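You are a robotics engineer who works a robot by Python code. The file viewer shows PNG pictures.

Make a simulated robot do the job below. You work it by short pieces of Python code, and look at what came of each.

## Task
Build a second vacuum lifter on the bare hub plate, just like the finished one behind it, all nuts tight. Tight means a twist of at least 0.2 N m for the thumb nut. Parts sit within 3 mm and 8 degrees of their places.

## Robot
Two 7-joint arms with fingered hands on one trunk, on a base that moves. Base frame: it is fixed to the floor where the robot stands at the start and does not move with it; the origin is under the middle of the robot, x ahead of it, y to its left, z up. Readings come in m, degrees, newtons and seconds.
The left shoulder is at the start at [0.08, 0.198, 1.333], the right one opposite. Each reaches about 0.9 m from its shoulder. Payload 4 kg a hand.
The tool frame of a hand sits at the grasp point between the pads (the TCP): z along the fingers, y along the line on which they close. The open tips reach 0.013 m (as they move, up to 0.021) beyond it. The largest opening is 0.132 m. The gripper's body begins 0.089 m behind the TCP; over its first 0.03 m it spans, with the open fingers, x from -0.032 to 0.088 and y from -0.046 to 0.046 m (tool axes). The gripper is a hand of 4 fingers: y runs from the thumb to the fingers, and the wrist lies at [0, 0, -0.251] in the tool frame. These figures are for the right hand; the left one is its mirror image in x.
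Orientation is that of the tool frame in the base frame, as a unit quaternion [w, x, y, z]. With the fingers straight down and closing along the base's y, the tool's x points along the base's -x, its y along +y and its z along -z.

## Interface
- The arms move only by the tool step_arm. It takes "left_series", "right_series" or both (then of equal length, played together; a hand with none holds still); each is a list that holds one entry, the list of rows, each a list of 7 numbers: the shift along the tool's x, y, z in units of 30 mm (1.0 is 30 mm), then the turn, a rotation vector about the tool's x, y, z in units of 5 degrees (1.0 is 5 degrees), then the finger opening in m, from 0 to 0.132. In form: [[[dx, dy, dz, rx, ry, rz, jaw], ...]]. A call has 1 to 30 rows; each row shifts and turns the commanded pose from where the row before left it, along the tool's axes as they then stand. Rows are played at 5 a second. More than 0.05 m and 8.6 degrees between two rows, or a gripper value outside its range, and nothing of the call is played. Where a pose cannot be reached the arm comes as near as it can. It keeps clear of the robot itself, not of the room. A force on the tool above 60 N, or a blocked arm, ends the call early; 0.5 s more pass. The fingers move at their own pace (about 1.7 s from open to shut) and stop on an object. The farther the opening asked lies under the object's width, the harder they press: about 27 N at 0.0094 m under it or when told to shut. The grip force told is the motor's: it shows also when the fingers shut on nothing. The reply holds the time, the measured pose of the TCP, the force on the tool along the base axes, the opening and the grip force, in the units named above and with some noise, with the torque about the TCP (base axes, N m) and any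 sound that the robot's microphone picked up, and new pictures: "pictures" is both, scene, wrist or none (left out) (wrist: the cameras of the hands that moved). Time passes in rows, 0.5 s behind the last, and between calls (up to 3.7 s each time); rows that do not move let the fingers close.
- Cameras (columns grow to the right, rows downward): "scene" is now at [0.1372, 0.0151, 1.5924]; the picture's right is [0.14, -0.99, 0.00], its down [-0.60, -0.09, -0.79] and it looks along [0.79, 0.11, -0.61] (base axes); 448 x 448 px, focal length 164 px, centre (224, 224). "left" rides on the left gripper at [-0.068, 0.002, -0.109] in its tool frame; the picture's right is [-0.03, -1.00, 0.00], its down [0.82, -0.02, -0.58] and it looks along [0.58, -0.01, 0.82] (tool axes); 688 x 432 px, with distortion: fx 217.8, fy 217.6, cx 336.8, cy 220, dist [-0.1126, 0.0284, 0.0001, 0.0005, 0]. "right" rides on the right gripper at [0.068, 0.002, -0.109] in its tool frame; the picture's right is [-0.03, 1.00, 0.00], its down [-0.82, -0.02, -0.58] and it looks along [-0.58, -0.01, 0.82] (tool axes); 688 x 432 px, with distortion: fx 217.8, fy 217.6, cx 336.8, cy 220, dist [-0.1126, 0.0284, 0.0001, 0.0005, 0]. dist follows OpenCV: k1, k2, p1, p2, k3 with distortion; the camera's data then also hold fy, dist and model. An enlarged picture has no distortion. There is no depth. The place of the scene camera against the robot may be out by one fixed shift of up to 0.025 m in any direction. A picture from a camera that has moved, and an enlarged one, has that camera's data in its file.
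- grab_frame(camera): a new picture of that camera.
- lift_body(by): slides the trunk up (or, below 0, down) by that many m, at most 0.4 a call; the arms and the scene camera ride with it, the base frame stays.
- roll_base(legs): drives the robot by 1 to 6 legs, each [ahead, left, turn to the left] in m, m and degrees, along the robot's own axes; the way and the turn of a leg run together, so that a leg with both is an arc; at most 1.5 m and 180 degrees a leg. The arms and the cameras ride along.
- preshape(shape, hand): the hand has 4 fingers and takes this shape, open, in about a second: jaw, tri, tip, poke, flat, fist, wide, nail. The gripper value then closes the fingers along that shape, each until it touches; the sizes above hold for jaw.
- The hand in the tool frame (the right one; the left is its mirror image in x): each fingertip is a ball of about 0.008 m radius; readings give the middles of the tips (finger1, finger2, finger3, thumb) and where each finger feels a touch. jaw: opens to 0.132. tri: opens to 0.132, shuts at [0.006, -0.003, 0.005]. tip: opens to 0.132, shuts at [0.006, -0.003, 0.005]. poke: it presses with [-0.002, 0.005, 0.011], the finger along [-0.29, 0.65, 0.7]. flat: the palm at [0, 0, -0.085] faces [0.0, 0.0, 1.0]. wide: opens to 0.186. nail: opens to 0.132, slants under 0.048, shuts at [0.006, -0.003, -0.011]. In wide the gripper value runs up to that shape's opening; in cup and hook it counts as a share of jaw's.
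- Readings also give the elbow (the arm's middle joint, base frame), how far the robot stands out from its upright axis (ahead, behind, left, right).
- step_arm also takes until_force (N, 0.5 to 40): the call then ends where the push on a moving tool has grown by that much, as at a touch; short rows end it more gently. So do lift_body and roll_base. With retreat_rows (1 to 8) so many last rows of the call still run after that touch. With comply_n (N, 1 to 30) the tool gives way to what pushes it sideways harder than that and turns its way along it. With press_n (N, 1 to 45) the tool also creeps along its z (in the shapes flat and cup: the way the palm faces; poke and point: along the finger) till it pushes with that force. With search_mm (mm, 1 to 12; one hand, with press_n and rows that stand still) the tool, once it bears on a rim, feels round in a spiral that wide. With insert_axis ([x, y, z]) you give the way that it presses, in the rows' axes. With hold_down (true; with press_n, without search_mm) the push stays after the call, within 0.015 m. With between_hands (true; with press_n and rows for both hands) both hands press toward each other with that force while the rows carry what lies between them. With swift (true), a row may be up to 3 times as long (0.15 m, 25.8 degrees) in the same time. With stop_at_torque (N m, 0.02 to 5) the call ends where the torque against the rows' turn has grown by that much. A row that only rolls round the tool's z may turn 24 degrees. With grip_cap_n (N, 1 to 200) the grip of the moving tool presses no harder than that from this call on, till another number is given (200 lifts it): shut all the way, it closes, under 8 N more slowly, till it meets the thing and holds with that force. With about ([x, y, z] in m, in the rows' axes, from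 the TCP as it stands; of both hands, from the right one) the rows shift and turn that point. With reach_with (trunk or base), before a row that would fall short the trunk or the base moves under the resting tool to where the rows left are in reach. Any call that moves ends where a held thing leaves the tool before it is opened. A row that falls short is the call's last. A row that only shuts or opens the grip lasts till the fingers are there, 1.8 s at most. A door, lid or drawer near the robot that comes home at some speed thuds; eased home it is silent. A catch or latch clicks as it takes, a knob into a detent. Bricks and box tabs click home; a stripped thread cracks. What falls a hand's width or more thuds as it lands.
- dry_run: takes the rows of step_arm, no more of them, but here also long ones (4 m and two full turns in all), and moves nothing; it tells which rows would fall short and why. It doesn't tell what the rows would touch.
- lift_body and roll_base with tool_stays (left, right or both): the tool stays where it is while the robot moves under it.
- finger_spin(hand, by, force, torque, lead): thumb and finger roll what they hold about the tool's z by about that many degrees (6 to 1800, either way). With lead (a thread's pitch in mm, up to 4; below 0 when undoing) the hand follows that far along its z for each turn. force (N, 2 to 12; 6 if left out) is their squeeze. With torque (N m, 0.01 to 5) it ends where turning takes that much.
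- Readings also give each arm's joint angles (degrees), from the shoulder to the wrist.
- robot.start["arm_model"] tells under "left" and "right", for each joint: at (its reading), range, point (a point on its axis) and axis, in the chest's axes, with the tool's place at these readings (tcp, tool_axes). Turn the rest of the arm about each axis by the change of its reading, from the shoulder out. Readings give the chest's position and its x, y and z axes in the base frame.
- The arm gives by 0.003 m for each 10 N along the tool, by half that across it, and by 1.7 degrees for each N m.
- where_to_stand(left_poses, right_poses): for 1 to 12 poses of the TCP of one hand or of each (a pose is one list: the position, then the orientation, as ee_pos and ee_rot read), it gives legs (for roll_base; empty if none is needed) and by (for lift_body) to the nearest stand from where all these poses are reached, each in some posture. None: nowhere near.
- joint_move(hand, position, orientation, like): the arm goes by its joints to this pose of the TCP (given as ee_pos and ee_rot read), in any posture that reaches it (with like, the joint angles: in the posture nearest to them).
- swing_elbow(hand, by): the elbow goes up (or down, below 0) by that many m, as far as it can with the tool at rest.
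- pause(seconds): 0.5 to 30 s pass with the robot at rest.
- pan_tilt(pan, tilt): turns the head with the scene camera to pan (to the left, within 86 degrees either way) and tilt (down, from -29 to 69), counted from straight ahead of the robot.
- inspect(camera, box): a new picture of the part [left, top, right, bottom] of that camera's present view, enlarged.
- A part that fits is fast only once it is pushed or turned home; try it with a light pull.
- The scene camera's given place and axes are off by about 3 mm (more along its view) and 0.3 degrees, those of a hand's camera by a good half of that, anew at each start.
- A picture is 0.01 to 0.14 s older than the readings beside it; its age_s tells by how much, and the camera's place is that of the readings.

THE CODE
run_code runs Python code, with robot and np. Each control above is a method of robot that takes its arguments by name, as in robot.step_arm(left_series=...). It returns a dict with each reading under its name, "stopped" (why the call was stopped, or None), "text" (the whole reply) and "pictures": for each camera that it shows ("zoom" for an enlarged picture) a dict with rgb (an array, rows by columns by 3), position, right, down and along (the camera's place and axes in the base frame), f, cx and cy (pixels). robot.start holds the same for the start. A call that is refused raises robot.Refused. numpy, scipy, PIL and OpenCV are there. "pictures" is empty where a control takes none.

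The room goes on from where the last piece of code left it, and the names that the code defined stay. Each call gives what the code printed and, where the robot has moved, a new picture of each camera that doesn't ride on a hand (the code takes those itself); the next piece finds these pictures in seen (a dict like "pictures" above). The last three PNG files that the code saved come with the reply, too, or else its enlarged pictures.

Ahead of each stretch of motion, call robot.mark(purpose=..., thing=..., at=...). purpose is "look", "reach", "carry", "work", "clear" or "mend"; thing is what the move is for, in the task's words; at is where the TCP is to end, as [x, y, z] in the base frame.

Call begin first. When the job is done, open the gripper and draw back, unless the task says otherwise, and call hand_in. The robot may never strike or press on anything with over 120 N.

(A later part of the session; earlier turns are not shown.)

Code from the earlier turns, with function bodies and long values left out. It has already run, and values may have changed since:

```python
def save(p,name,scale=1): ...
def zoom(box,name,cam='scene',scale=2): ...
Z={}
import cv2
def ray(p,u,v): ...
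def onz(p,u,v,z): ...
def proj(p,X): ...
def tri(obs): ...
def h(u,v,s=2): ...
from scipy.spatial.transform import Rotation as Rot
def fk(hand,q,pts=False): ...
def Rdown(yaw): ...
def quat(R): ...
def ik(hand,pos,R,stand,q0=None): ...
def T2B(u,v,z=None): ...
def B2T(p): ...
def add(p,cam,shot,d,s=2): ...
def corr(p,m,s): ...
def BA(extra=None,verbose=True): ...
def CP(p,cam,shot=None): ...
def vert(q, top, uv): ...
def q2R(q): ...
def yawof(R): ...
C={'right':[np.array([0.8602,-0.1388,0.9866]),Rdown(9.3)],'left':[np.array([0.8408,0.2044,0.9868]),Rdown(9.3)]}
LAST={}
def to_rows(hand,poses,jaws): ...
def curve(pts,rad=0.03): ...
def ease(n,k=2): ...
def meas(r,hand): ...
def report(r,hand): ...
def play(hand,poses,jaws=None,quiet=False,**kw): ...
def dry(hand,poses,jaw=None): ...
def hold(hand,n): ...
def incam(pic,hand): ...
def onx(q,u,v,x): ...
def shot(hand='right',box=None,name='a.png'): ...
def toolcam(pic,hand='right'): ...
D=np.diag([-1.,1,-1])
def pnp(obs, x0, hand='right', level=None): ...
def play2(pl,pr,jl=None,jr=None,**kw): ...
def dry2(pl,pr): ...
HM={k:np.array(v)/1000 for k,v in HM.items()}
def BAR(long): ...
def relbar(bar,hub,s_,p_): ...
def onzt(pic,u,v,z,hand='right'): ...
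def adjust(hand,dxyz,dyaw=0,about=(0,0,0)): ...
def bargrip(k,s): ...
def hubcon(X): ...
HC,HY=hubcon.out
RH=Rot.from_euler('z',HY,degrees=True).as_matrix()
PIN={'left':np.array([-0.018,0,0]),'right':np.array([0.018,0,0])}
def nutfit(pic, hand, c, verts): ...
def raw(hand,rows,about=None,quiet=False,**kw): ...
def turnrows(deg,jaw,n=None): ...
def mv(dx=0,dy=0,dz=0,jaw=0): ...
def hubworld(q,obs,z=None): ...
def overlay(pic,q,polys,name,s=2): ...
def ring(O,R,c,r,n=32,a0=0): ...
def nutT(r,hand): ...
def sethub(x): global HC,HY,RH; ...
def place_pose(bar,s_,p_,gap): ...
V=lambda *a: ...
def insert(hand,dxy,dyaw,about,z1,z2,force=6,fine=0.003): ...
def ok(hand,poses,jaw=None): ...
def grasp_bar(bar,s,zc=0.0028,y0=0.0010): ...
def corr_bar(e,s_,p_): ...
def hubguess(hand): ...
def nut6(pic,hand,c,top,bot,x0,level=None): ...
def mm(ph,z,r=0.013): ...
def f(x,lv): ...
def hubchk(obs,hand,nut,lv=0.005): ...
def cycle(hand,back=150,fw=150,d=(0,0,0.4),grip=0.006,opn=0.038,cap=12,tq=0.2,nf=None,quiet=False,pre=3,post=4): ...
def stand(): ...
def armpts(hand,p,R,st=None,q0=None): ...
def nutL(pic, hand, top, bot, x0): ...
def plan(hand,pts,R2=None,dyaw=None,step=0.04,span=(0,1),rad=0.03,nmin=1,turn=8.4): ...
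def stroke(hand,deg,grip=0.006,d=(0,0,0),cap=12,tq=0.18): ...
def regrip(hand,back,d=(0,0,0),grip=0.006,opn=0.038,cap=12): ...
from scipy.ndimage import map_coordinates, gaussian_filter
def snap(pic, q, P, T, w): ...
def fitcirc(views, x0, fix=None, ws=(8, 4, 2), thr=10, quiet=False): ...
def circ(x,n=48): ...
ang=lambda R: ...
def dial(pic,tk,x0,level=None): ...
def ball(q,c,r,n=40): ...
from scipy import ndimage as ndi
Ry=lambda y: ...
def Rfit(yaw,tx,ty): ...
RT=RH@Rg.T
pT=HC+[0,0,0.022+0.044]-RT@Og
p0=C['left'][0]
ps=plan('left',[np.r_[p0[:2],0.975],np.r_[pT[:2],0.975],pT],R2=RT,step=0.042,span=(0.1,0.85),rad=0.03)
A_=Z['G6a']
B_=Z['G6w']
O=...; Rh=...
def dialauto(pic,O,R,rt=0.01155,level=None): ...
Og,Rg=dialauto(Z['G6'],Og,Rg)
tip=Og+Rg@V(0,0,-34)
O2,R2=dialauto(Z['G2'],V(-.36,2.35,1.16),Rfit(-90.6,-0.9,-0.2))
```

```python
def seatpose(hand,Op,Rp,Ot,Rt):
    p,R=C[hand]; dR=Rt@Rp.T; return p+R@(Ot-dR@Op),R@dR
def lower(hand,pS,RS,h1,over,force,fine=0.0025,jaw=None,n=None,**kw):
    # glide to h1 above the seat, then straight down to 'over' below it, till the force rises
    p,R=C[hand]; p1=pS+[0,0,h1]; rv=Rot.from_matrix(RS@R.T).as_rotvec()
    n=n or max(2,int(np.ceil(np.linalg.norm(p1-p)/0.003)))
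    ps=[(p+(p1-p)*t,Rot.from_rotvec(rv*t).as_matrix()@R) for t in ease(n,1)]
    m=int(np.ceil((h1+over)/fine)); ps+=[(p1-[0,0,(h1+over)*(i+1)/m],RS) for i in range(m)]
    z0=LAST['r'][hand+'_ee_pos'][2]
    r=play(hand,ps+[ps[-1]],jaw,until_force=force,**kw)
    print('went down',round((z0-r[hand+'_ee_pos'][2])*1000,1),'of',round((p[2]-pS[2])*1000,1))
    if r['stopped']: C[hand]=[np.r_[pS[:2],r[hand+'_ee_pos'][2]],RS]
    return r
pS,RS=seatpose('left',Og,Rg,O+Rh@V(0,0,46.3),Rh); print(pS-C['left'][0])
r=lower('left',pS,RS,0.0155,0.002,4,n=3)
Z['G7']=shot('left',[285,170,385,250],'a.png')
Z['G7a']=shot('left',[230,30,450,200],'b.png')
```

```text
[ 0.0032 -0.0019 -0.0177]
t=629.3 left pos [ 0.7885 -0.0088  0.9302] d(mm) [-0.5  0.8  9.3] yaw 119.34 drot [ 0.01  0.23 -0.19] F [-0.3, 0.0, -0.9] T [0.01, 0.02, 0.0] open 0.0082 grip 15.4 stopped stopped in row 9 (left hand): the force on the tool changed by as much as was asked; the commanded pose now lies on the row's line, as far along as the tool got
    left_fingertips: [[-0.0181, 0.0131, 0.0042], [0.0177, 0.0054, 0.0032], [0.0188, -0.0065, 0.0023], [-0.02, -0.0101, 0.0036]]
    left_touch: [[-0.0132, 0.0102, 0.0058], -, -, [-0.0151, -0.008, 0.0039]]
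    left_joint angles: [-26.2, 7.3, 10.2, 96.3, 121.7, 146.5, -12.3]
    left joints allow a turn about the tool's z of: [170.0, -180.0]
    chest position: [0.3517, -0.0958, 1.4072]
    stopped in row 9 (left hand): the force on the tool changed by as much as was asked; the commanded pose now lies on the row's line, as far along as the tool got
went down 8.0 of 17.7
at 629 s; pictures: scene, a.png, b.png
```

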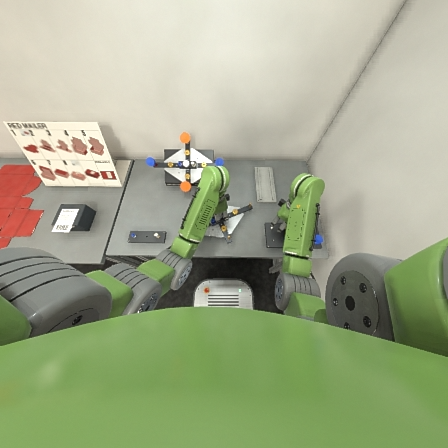

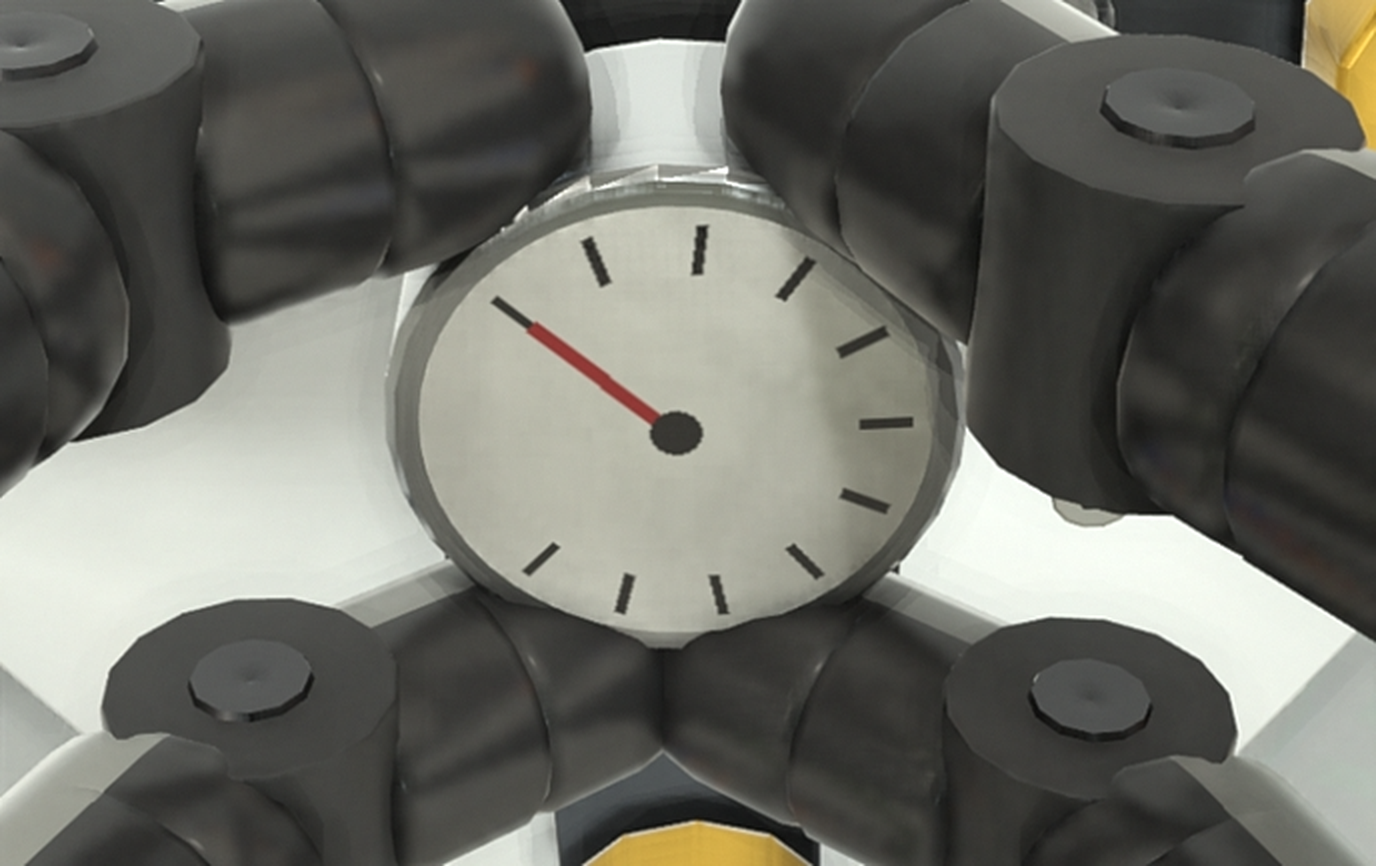

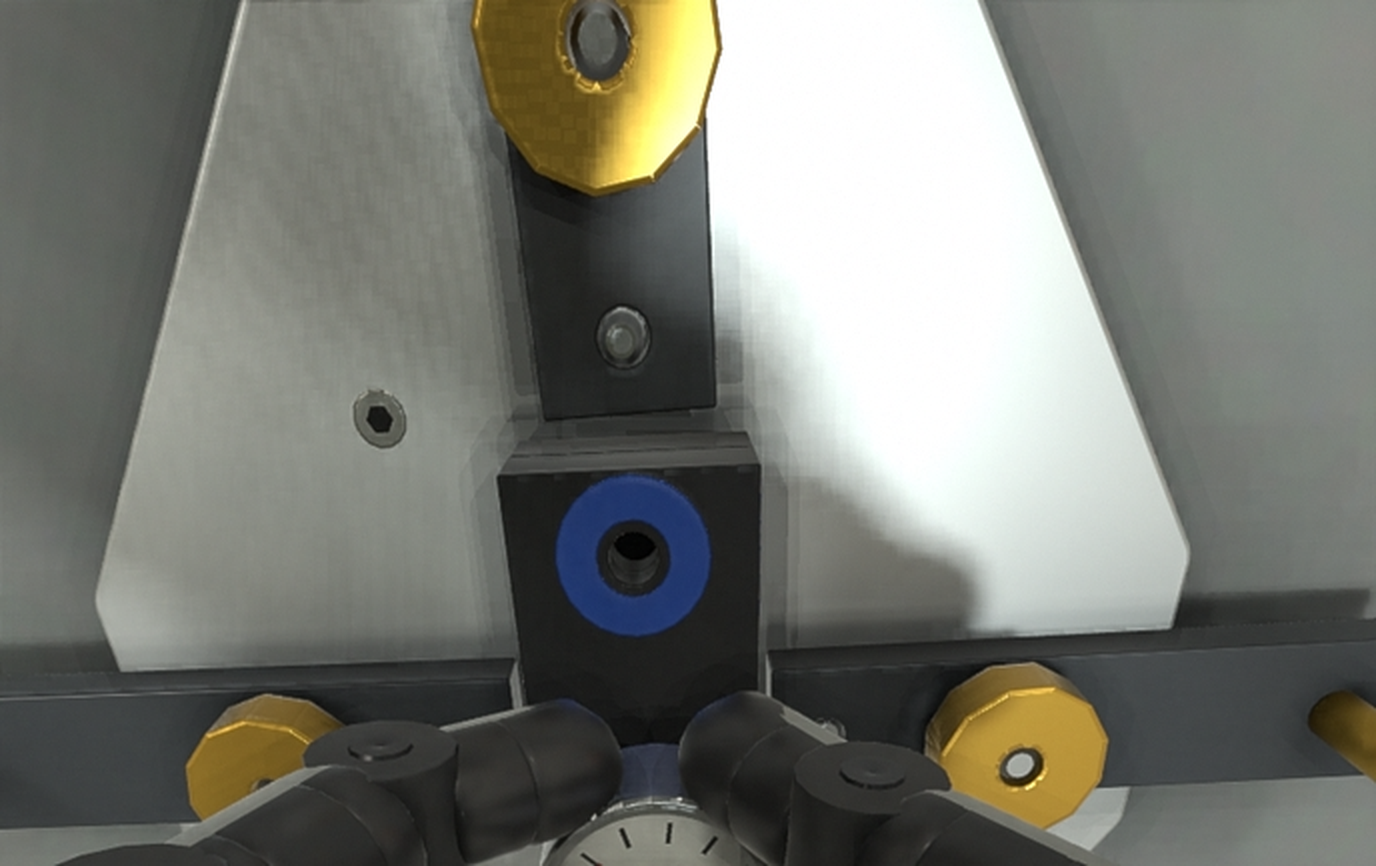

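```python
Og,Rg=dialauto(Z['G7'],Og,Rg)
A_=Z['G7a']
O,Rh=hubchk([(A_,HM['sL'],598,38),(A_,HM['pL'],620,339),(A_,HM['scrF'],380,418),(A_,HM['sB'],1020,766),(A_,HM['nl'],498,476),(A_,HM['nr'],762,464),(A_,HM['blue'],633,557)],'left',(0,0),None)
tip=Og+Rg@V(0,0,-34); print('tip in hub frame',Rh.T@(tip-O)*1000,'dial',Rh.T@(Og-O)*1000,np.degrees(Rot.from_matrix(Rh.T@Rg).as_rotvec()))
# port by the block's own features
q=toolcam(A_,'left'); n_=Rh[:,2]; P0=O+Rh@V(0,0,22)
def onplane(q,uv,P0,n): o,d=ray(q,*h(*uv)); return o+d*((P0-o)@n)/(d@n)
print([ (Rh.T@(onplane(q,uv,P0,n_)-O)*1000).round(2) for uv in ((498,476),(762,464),(633,557))])
```

```text
pnp [ 0.15  0.3  -1.18] yaw,tilt [-85.73  -1.5   -1.54] rms 0.22
pnp [-3.3   3.26 54.69] yaw,tilt [-86.14  -0.88  -2.28] rms 0.79
stud at bar top [-2.9  3.1 44.7] hub world [ 0.7853 -0.0086  0.8754] 33.19
tip in hub frame [ 1.6116 -1.7811 22.0033] dial [ 2.0036 -1.3673 55.9985] [-0.6951  0.663   0.3993]
[array([-16.63,  44.07,  22.  ]), array([17.34, 44.05, 22.  ]), array([ 0.08, 33.31, 22.  ])]
at 629 s; pictures: none, as the robot has not moved
```

```python
def camin(q,O,R):
    c=dict(q); c['position']=R.T@(q['position']-O)
    for k in ('right','down','along'): c[k]=R.T@q[k]
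    return c
xb=fitcirc([(A_,camin(q,O,Rh),None)],np.r_[HM['blue'],0.0104],fix={2:1e-5},ws=(3,2))
p,R=C['left']; e=R@Rh@V(-1.55,1.75,0)
r=play('left',[(p+[0,0,0.0015],R),(p+e+[0,0,0.0015],R),(p+e+[0,0,0.0015],R)],0.0)
Z['G8']=shot('left',[285,170,385,250],'a.png')
Z['G8a']=shot('left',[230,30,450,200],'b.png')
Og,Rg=dialauto(Z['G8'],Og,Rg)
x=fitcirc([(Z['G8a'],camin(toolcam(Z['G8a'],'left'),O,Rh),None)],xb,fix={3:1e-6},ws=(12,6,3,2))
O=O+Rh@(x[:3]-xb[:3])
tip=Og+Rg@V(0,0,-34); print('tip in hub frame',Rh.T@(tip-O)*1000)
```

```text
[ 0.06 33.11 22.   10.42] median px 0.07 n 110
t=630.4 left pos [ 0.7868 -0.0093  0.9305] d(mm) [ 0.  -0.3 -1.2] yaw 119.34 drot [ 0.01  0.23 -0.19] F [-0.1, -0.7, -0.7] T [0.02, -0.04, -0.02] open 0.0081 grip 12.1 stopped None
    left_fingertips: [[-0.0181, 0.0131, 0.0042], [0.0185, 0.0066, 0.0044], [0.0188, -0.0065, 0.0023], [-0.02, -0.0101, 0.0036]]
    left_touch: [[-0.014, 0.0106, 0.0052], -, -, [-0.0147, -0.0078, 0.0039]]
    left_joint angles: [-26.3, 7.0, 10.4, 96.6, 121.5, 146.8, -12.4]
    left joints allow a turn about the tool's z of: [170.0, -180.0]
    chest position: [0.3537, -0.0946, 1.4077]
pnp [ 0.19  0.26 -1.07] yaw,tilt [-85.89  -1.71  -1.49] rms 0.23
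[ 1.59 31.93 20.96 10.42] median px 0.02 n 110
tip in hub frame [-0.0144 -0.6735 22.9357]
at 630 s; pictures: scene, a.png, b.png
```

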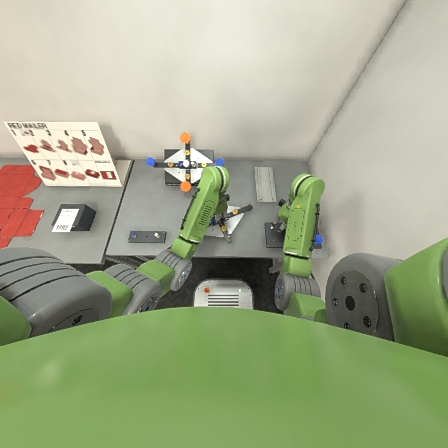

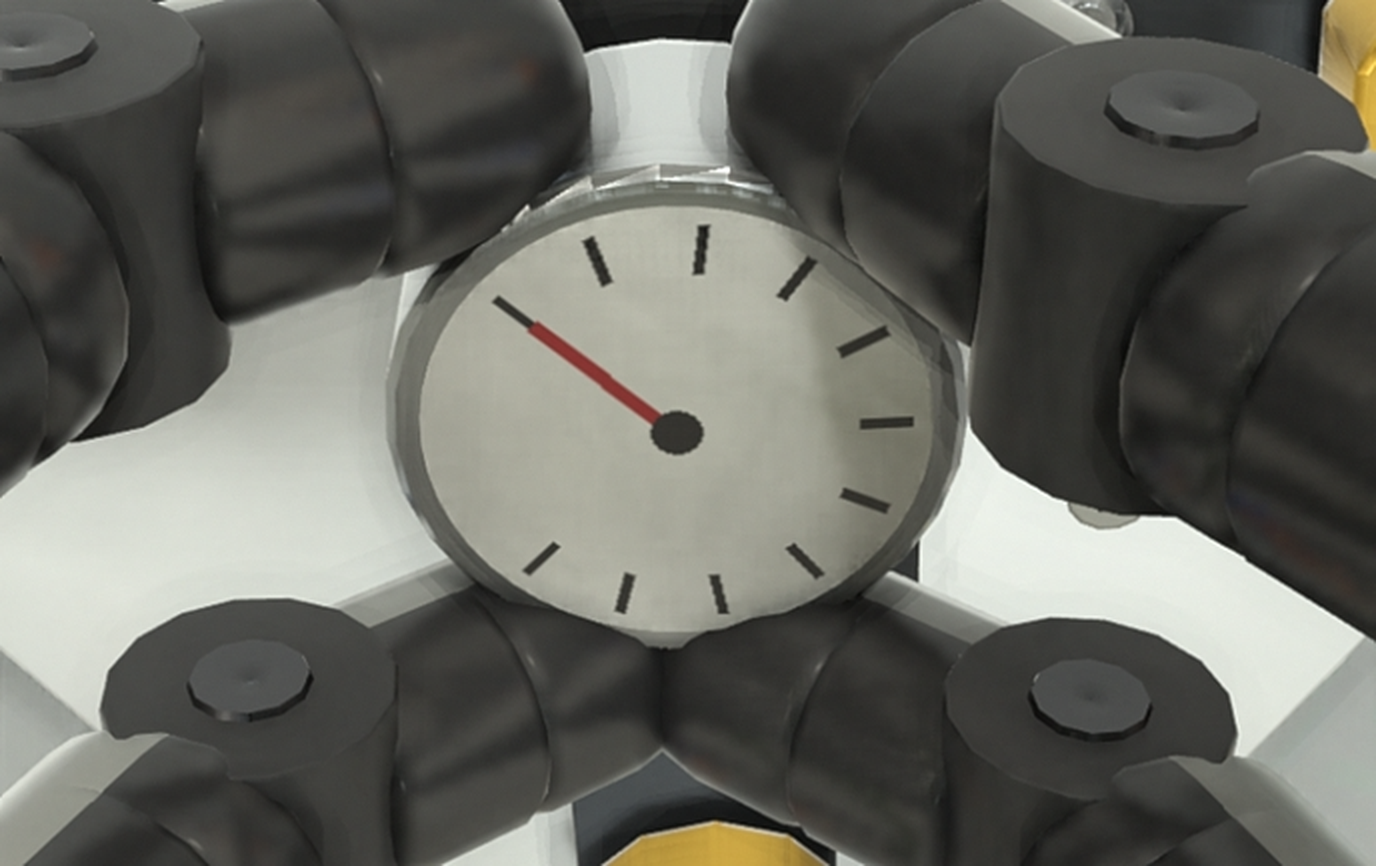

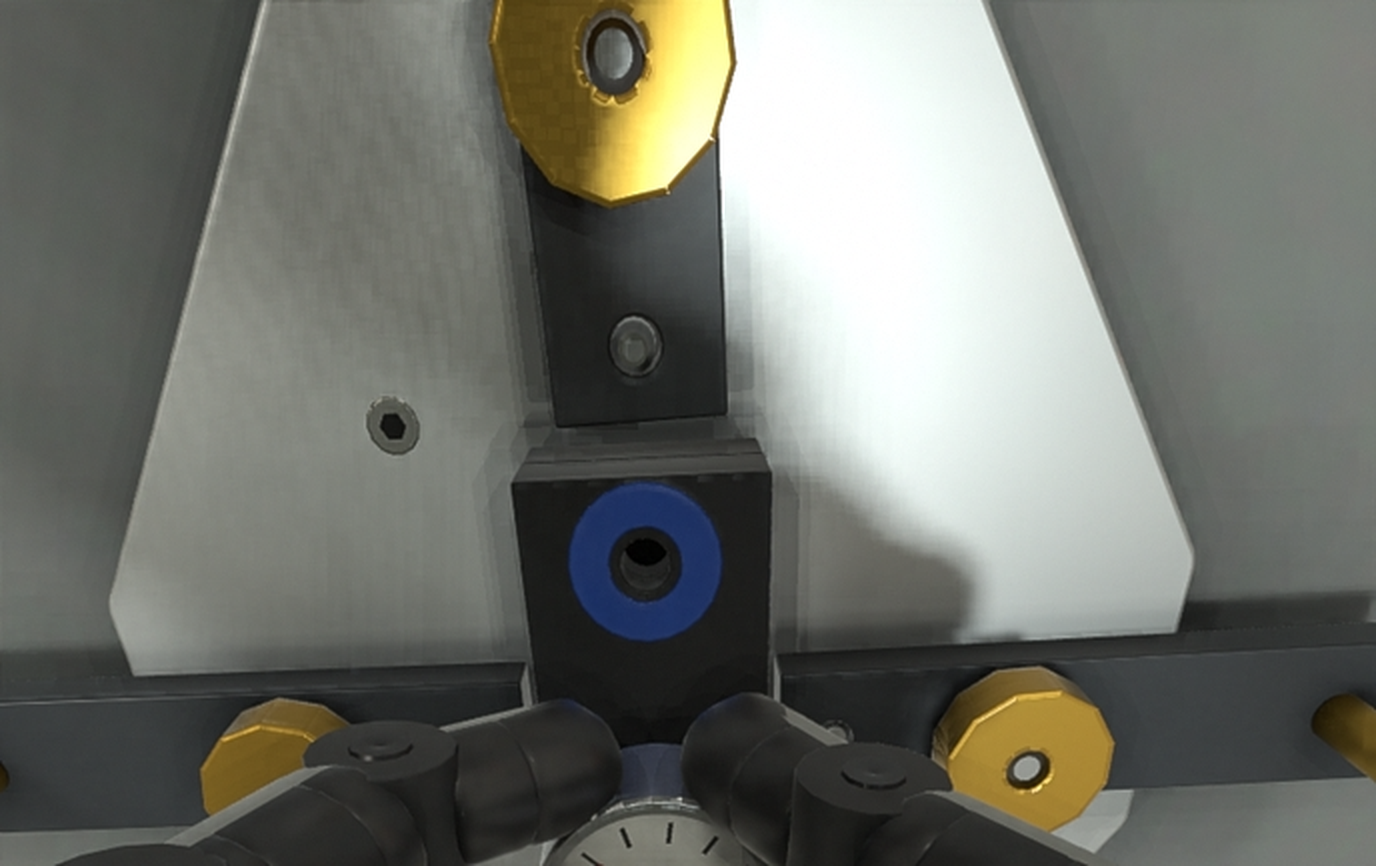

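```python
p,R=C['left']; pS=p+R@Rh@V(0.1,0.55,0)-[0,0,0.0106]
r=lower('left',pS,R,0.0104,0.004,5,fine=0.002,n=1)
Z['G9']=shot('left',[285,170,385,250],'a.png')
Z['G9a']=shot('left',[230,30,450,200],'b.png')
Og,Rg=dialauto(Z['G9'],Og,Rg)
dz=0.9305-r['left_ee_pos'][2]
x=fitcirc([(Z['G9a'],camin(toolcam(Z['G9a'],'left'),O,Rh),None)],xb+[0,0,dz,0],fix={3:1e-6},ws=(12,6,3,2))
O=O+Rh@(x[:3]-xb[:3])
tip=Og+Rg@V(0,0,-34); print('tip in hub frame',Rh.T@(tip-O)*1000)
```

```text
t=632.8 left pos [ 0.7853 -0.0081  0.9217] d(mm) [-1.3  0.3  4.6] yaw 119.34 drot [ 0.01  0.23 -0.19] F [-0.1, -2.1, -0.3] T [-0.03, -0.02, -0.02] open 0.0082 grip 14.2 stopped stopped in row 9 (left hand): the force on the tool changed by as much as was asked; the commanded pose now lies on the row's line, as far along as the tool got
    left_fingertips: [[-0.0181, 0.0131, 0.0042], [0.0175, 0.0051, 0.0039], [0.0178, -0.0046, 0.0048], [-0.02, -0.0101, 0.0036]]
    left_touch: [[-0.0136, 0.0098, 0.0061], -, -, [-0.0151, -0.0078, 0.0043]]
    left_joint angles: [-26.2, 7.1, 8.9, 96.4, 124.0, 143.6, -10.0]
    left joints allow a turn about the tool's z of: [170.0, -180.0]
    chest position: [0.3539, -0.095, 1.4076]
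    heard: snap
    stopped in row 9 (left hand): the force on the tool changed by as much as was asked; the commanded pose now lies on the row's line, as far along as the tool got
went down 8.8 of 10.6
pnp [ 0.22  0.35 -1.01] yaw,tilt [-85.74  -1.54  -1.66] rms 0.23
[ 0.25 32.66 31.73 10.42] median px 0.01 n 110
tip in hub frame [-0.1789 -0.1595 13.1426]
at 633 s; pictures: scene, a.png, b.png
```

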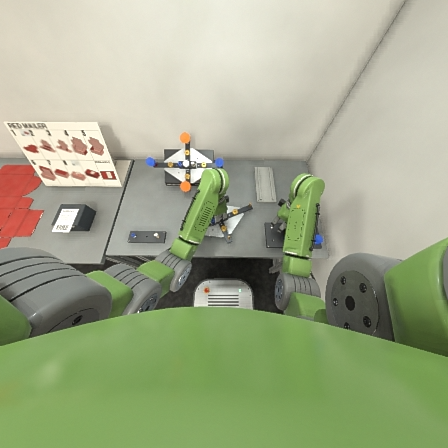

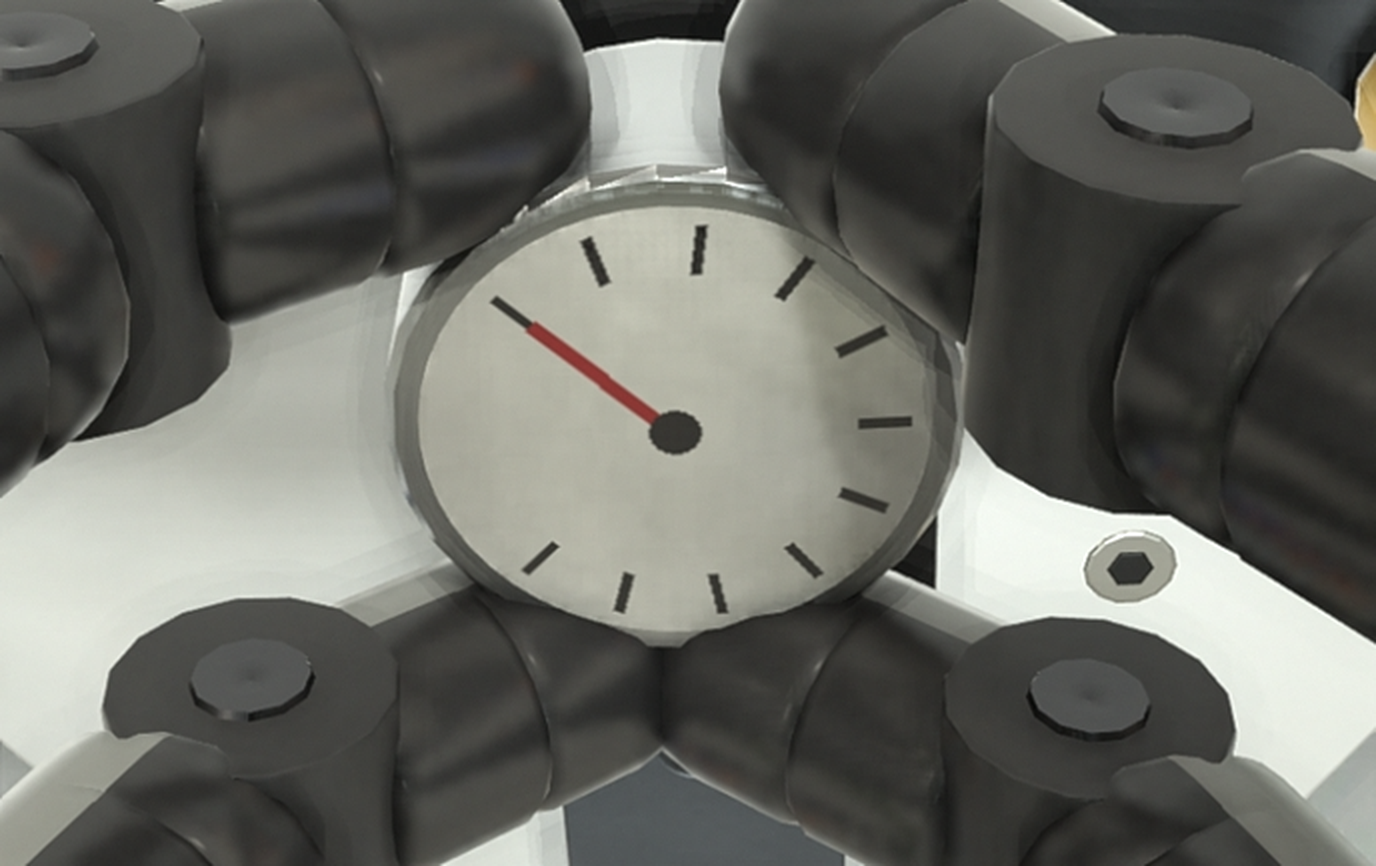

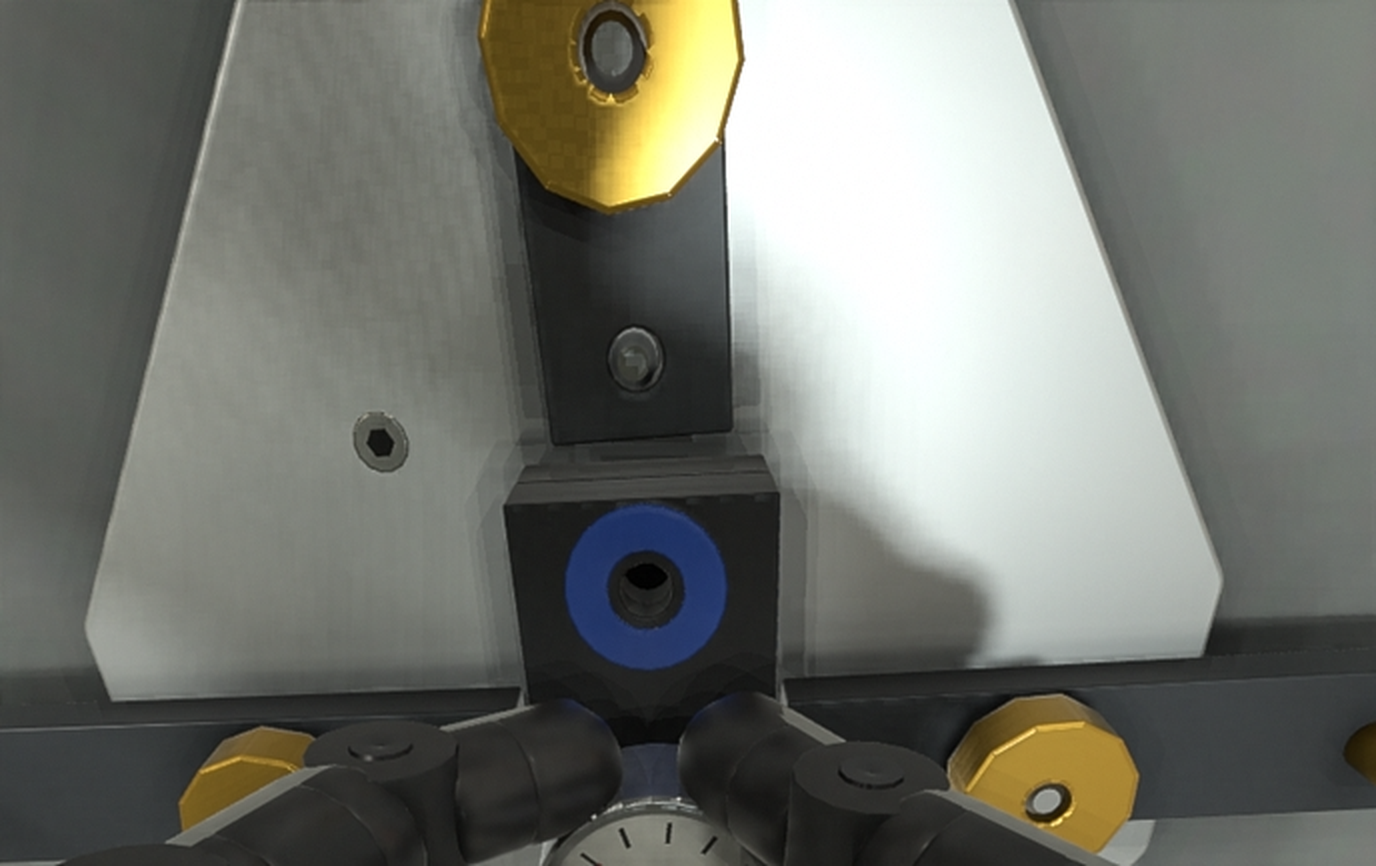

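```python
p,R=C['left']
robot.mark(purpose='work',thing='gauge',at=[float(x) for x in p])
r=play('left',[(p+[0,0,0.0015],R),(p+[0,0,0.003],R),(p+[0,0,0.003],R),(p+[0,0,0.003],R)],0.0)
Z['G10']=shot('left',[285,170,385,250],'a.png')
Z['G10a']=shot('left',[230,30,450,200],'b.png')
Og,Rg=dialauto(Z['G10'],Og,Rg)
x=fitcirc([(Z['G10a'],camin(toolcam(Z['G10a'],'left'),O,Rh),None)],xb,fix={3:1e-6},ws=(12,6,3,2))
```

```text
t=633.6 left pos [ 0.7853 -0.009   0.9226] d(mm) [-1.3 -0.6 -2.1] yaw 119.34 drot [-0.16 -0.07 -0.19] F [1.6, -2.2, -3.2] T [-0.14, -0.11, -0.01] open 0.0078 grip 18.6 stopped None
    left_mean force: [2.04, -2.97, -2.71]
    left_fingertips: [[-0.0184, 0.0118, 0.0039], [0.0175, 0.0051, 0.0039], [0.0178, -0.0046, 0.0048], [-0.02, -0.0101, 0.0036]]
    left_touch: [[-0.0138, 0.0097, 0.0057], -, -, [-0.0153, -0.0084, 0.004]]
    left_joint angles: [-26.2, 6.7, 9.2, 97.0, 123.8, 144.1, -10.4]
    left joints allow a turn about the tool's z of: [170.0, -180.0]
    chest position: [0.3533, -0.0952, 1.4071]
pnp [ 0.13  0.29 -0.97] yaw,tilt [-85.79  -1.26  -1.11] rms 0.23
[ 0.25 32.95 21.65 10.42] median px 0.01 n 110
at 634 s; pictures: scene, a.png, b.png
```

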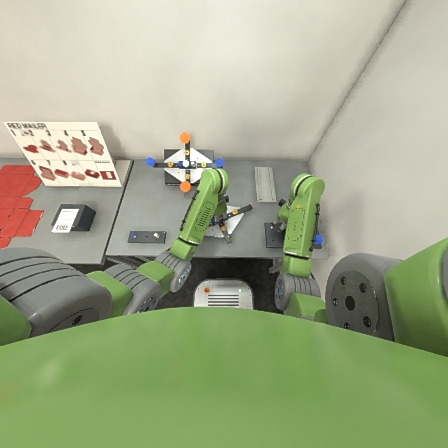

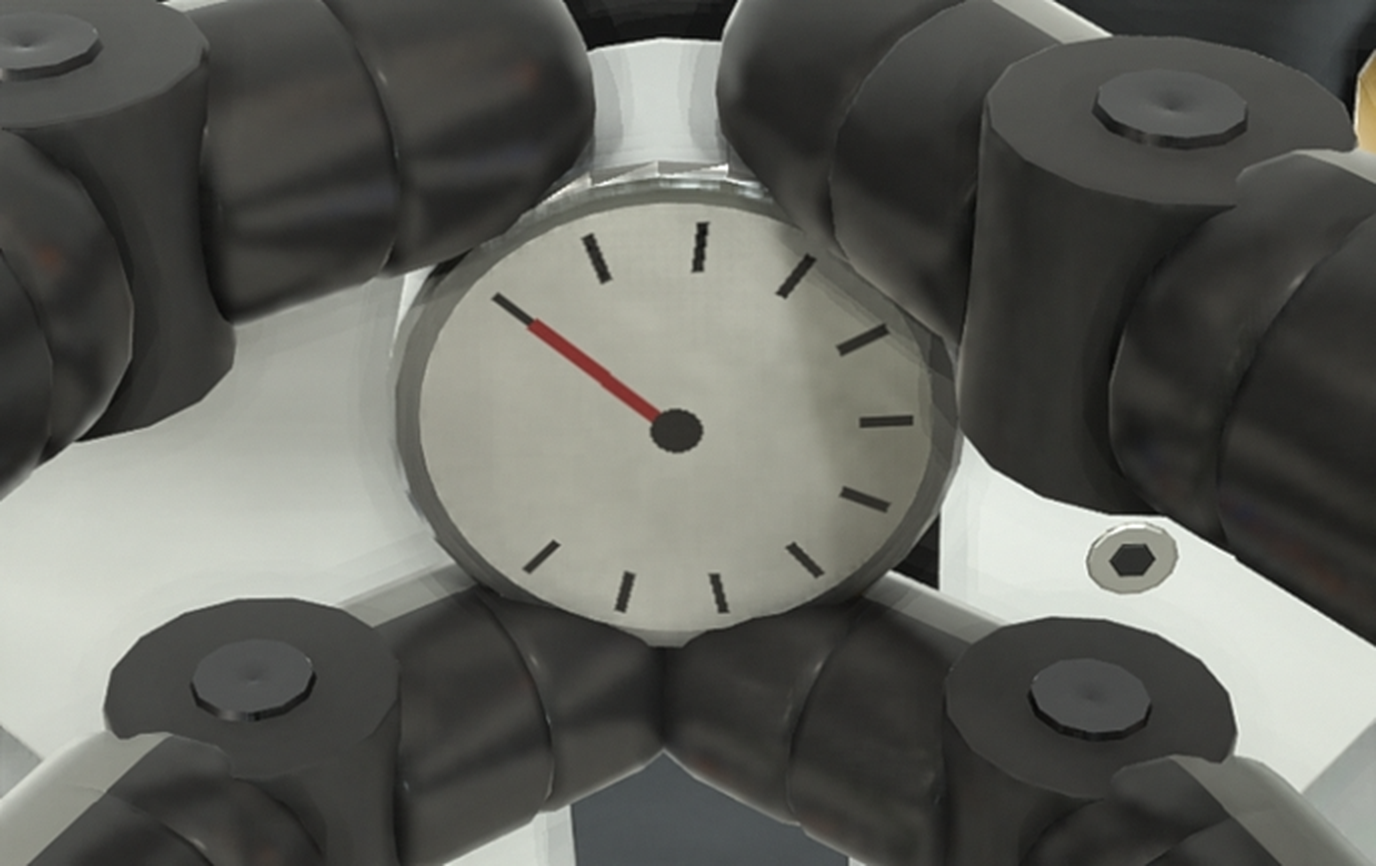

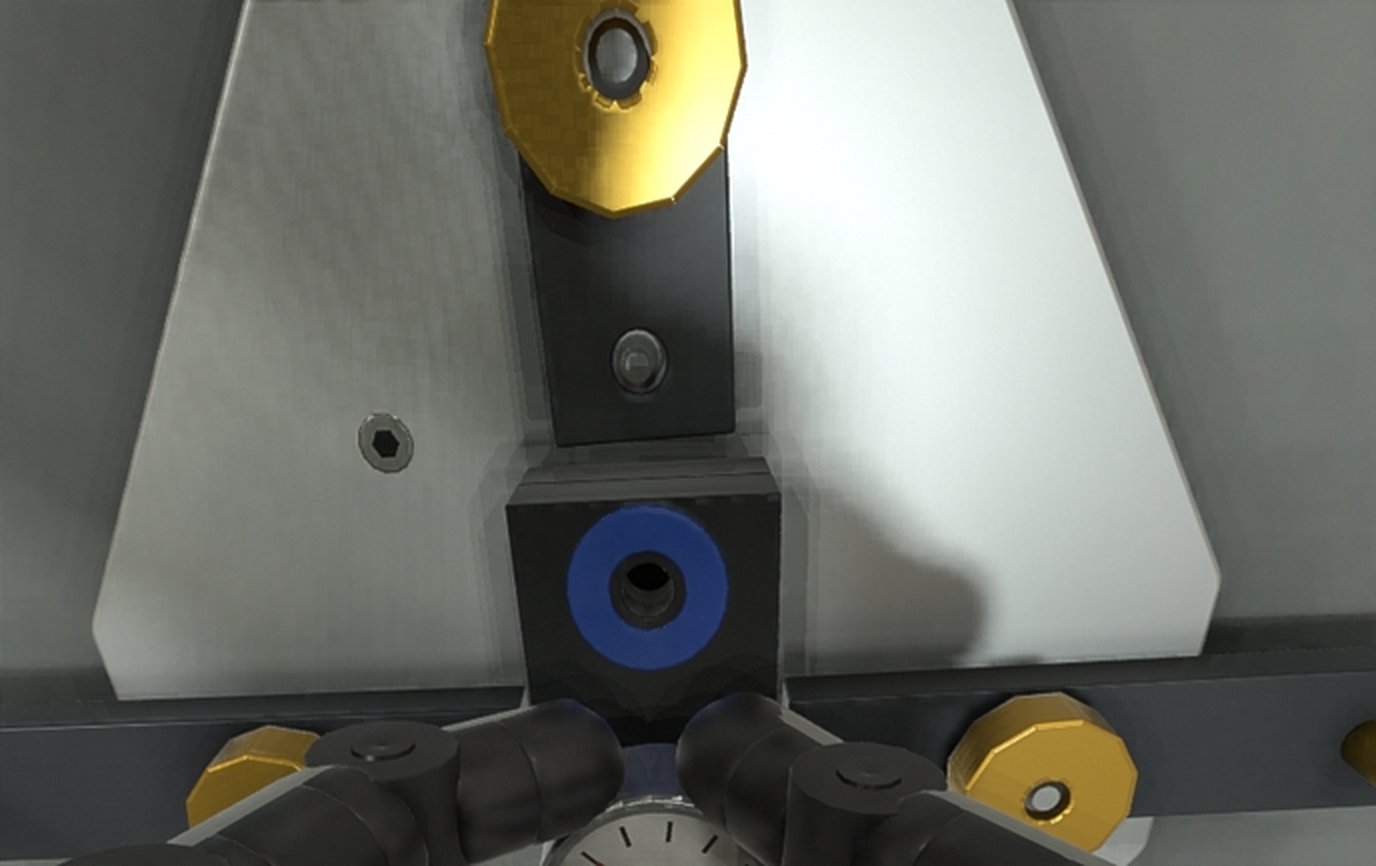

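```python
p1=p+[-0.0004,0.0006,0]
r=play('left',[(p1-[0,0,0.002*i],R) for i in range(0,6)],0.0,until_force=22,grip_cap_n=26)
if r['stopped']: C['left']=[np.r_[p1[:2],r['left_ee_pos'][2]],R]
Z['G11']=shot('left',[285,170,385,250],'a.png')
Z['G11a']=shot('left',[230,30,450,200],'b.png')
Og,Rg=dialauto(Z['G11'],Og,Rg)
x=fitcirc([(Z['G11a'],camin(toolcam(Z['G11a'],'left'),O,Rh),None)],xb,fix={3:1e-6},ws=(12,6,3,2))
```

```text
t=635.5 left pos [ 0.7875 -0.0087  0.9212] d(mm) [ 1.3 -0.9  9.5] yaw 119.34 drot [-0.4  0.2 -0.2] F [0.6, -3.0, 0.9] T [-0.07, 0.12, -0.01] open 0.0075 grip 26.2 stopped stopped in row 6 (left hand): the force on the tool changed by as much as was asked; the commanded pose now lies on the row's line, as far along as the tool got
    left_fingertips: [[-0.0184, 0.0118, 0.0039], [0.0175, 0.0051, 0.0039], [0.0182, -0.0047, 0.0029], [-0.0196, -0.0083, 0.0035]]
    left_touch: [[-0.0137, 0.0097, 0.0092], -, -, [-0.0154, -0.0062, 0.0027]]
    left_joint angles: [-25.9, 7.0, 9.0, 96.5, 124.7, 143.5, -10.3]
    left joints allow a turn about the tool's z of: [170.0, -180.0]
    chest position: [0.3527, -0.0964, 1.4079]
    stopped in row 6 (left hand): the force on the tool changed by as much as was asked; the commanded pose now lies on the row's line, as far along as the tool got
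pnp [ 0.27  0.56 -1.48] yaw,tilt [-84.78  -1.14  -2.04] rms 0.22
[-0.26 33.15 22.47 10.42] median px 0.01 n 110
at 636 s; pictures: scene, a.png, b.png
```

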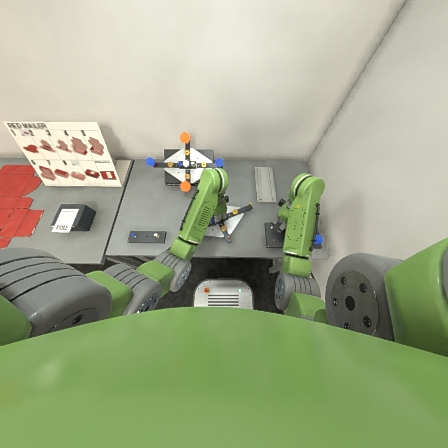

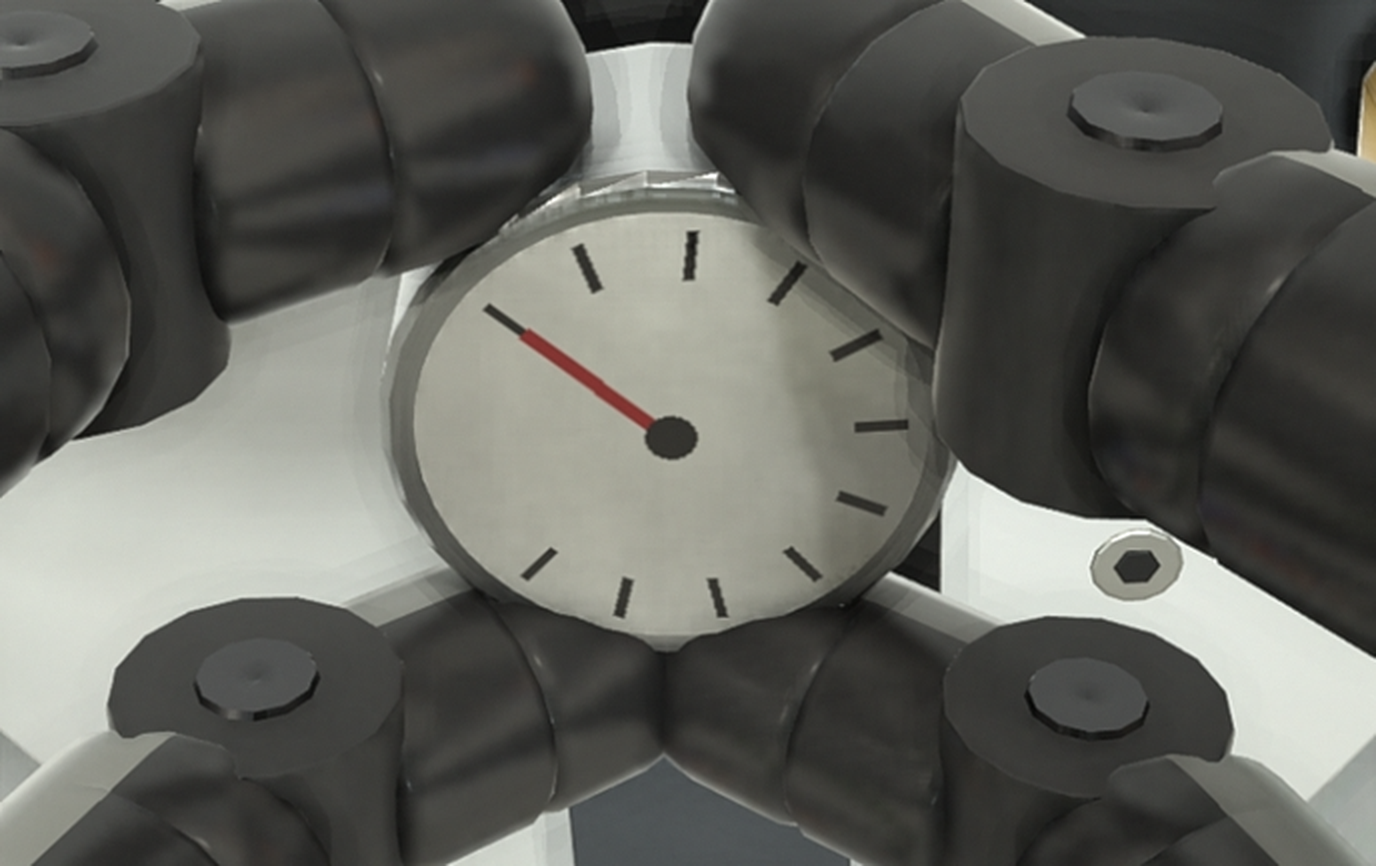

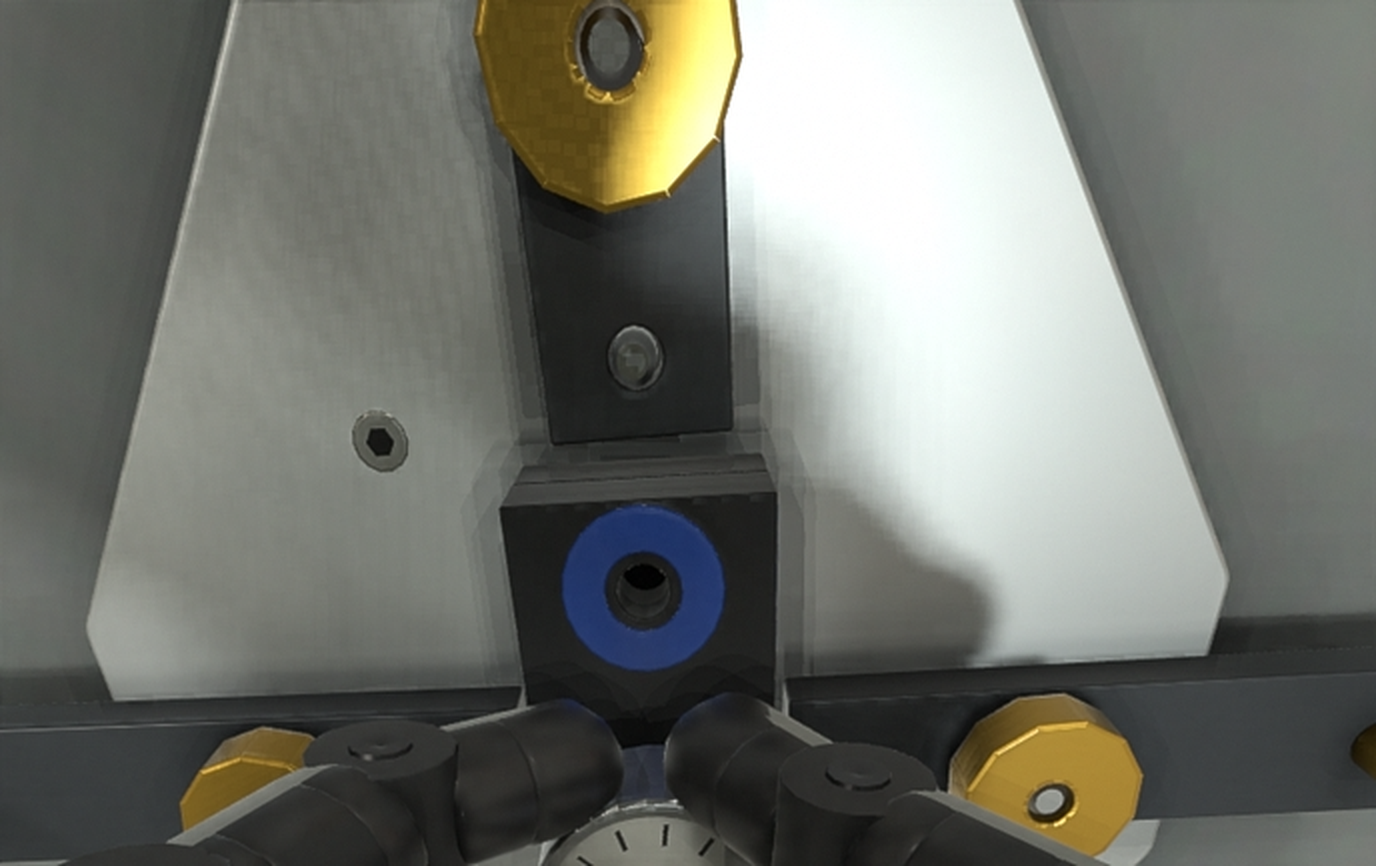

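```python
p0,R0=C['left']; PIN['left']=np.array([-0.018,0,0])
robot.mark(purpose='clear',thing='gauge',at=[float(x) for x in np.r_[p0[:2],0.96]])
r=play('left',hold('left',3),0.03,quiet=True); print(r['left_ee_pos'],r['left_ft_force'],r['left_opening'],r.get('left_touch'))
S_=np.array([0.654,0.2578,0.9061]); RT=Rdown(98.6); pT=S_+[0,0,0.026]-RT@PIN['left']
ps=plan('left',[np.r_[p0[:2],0.962],np.r_[pT[:2],0.962],pT],R2=RT,step=0.042,span=(0.15,0.85),rad=0.025)
if r['left_opening']>0.025 and ok('left',ps):
    robot.mark(purpose='reach',thing='silencer',at=[float(x) for x in pT-[0,0,0.031]])
    r=play('left',ps+[ps[-1]]*2,0.026)
Z['F2']=shot('left',None,'b.png')
Z['F2z']=shot('left',[295,120,375,190],'a.png')
Z['S23']=zoom([203,200,243,240],'c.png')
```

```text
[0.7872, -0.0083, 0.9217] [1.3, -1.1, 0.5] 0.0306 None
t=640.3 left pos [0.6569 0.2401 0.9296] d(mm) [ 0.2  0.1 -2.5] yaw 98.51 drot [-0.    0.   -0.09] F [0.6, 0.8, -0.3] T [-0.02, 0.02, -0.01] open 0.0244 grip 0.0 stopped None
    left_mean force: [0.46, 0.34, 0.07]
    left_fingertips: [[-0.0174, 0.0217, 0.0051], [0.0181, 0.0203, 0.0051], [0.0183, -0.0209, 0.005], [-0.0188, -0.0193, 0.005]]
    left_joint angles: [16.9, -24.2, 33.3, 104.0, 119.0, 149.1, -78.5]
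    left joints allow a turn about the tool's z of: [30.0, -260.0]
    chest position: [0.3519, -0.0942, 1.4093]
at 640 s; pictures: scene, b.png, a.png, c.png
```

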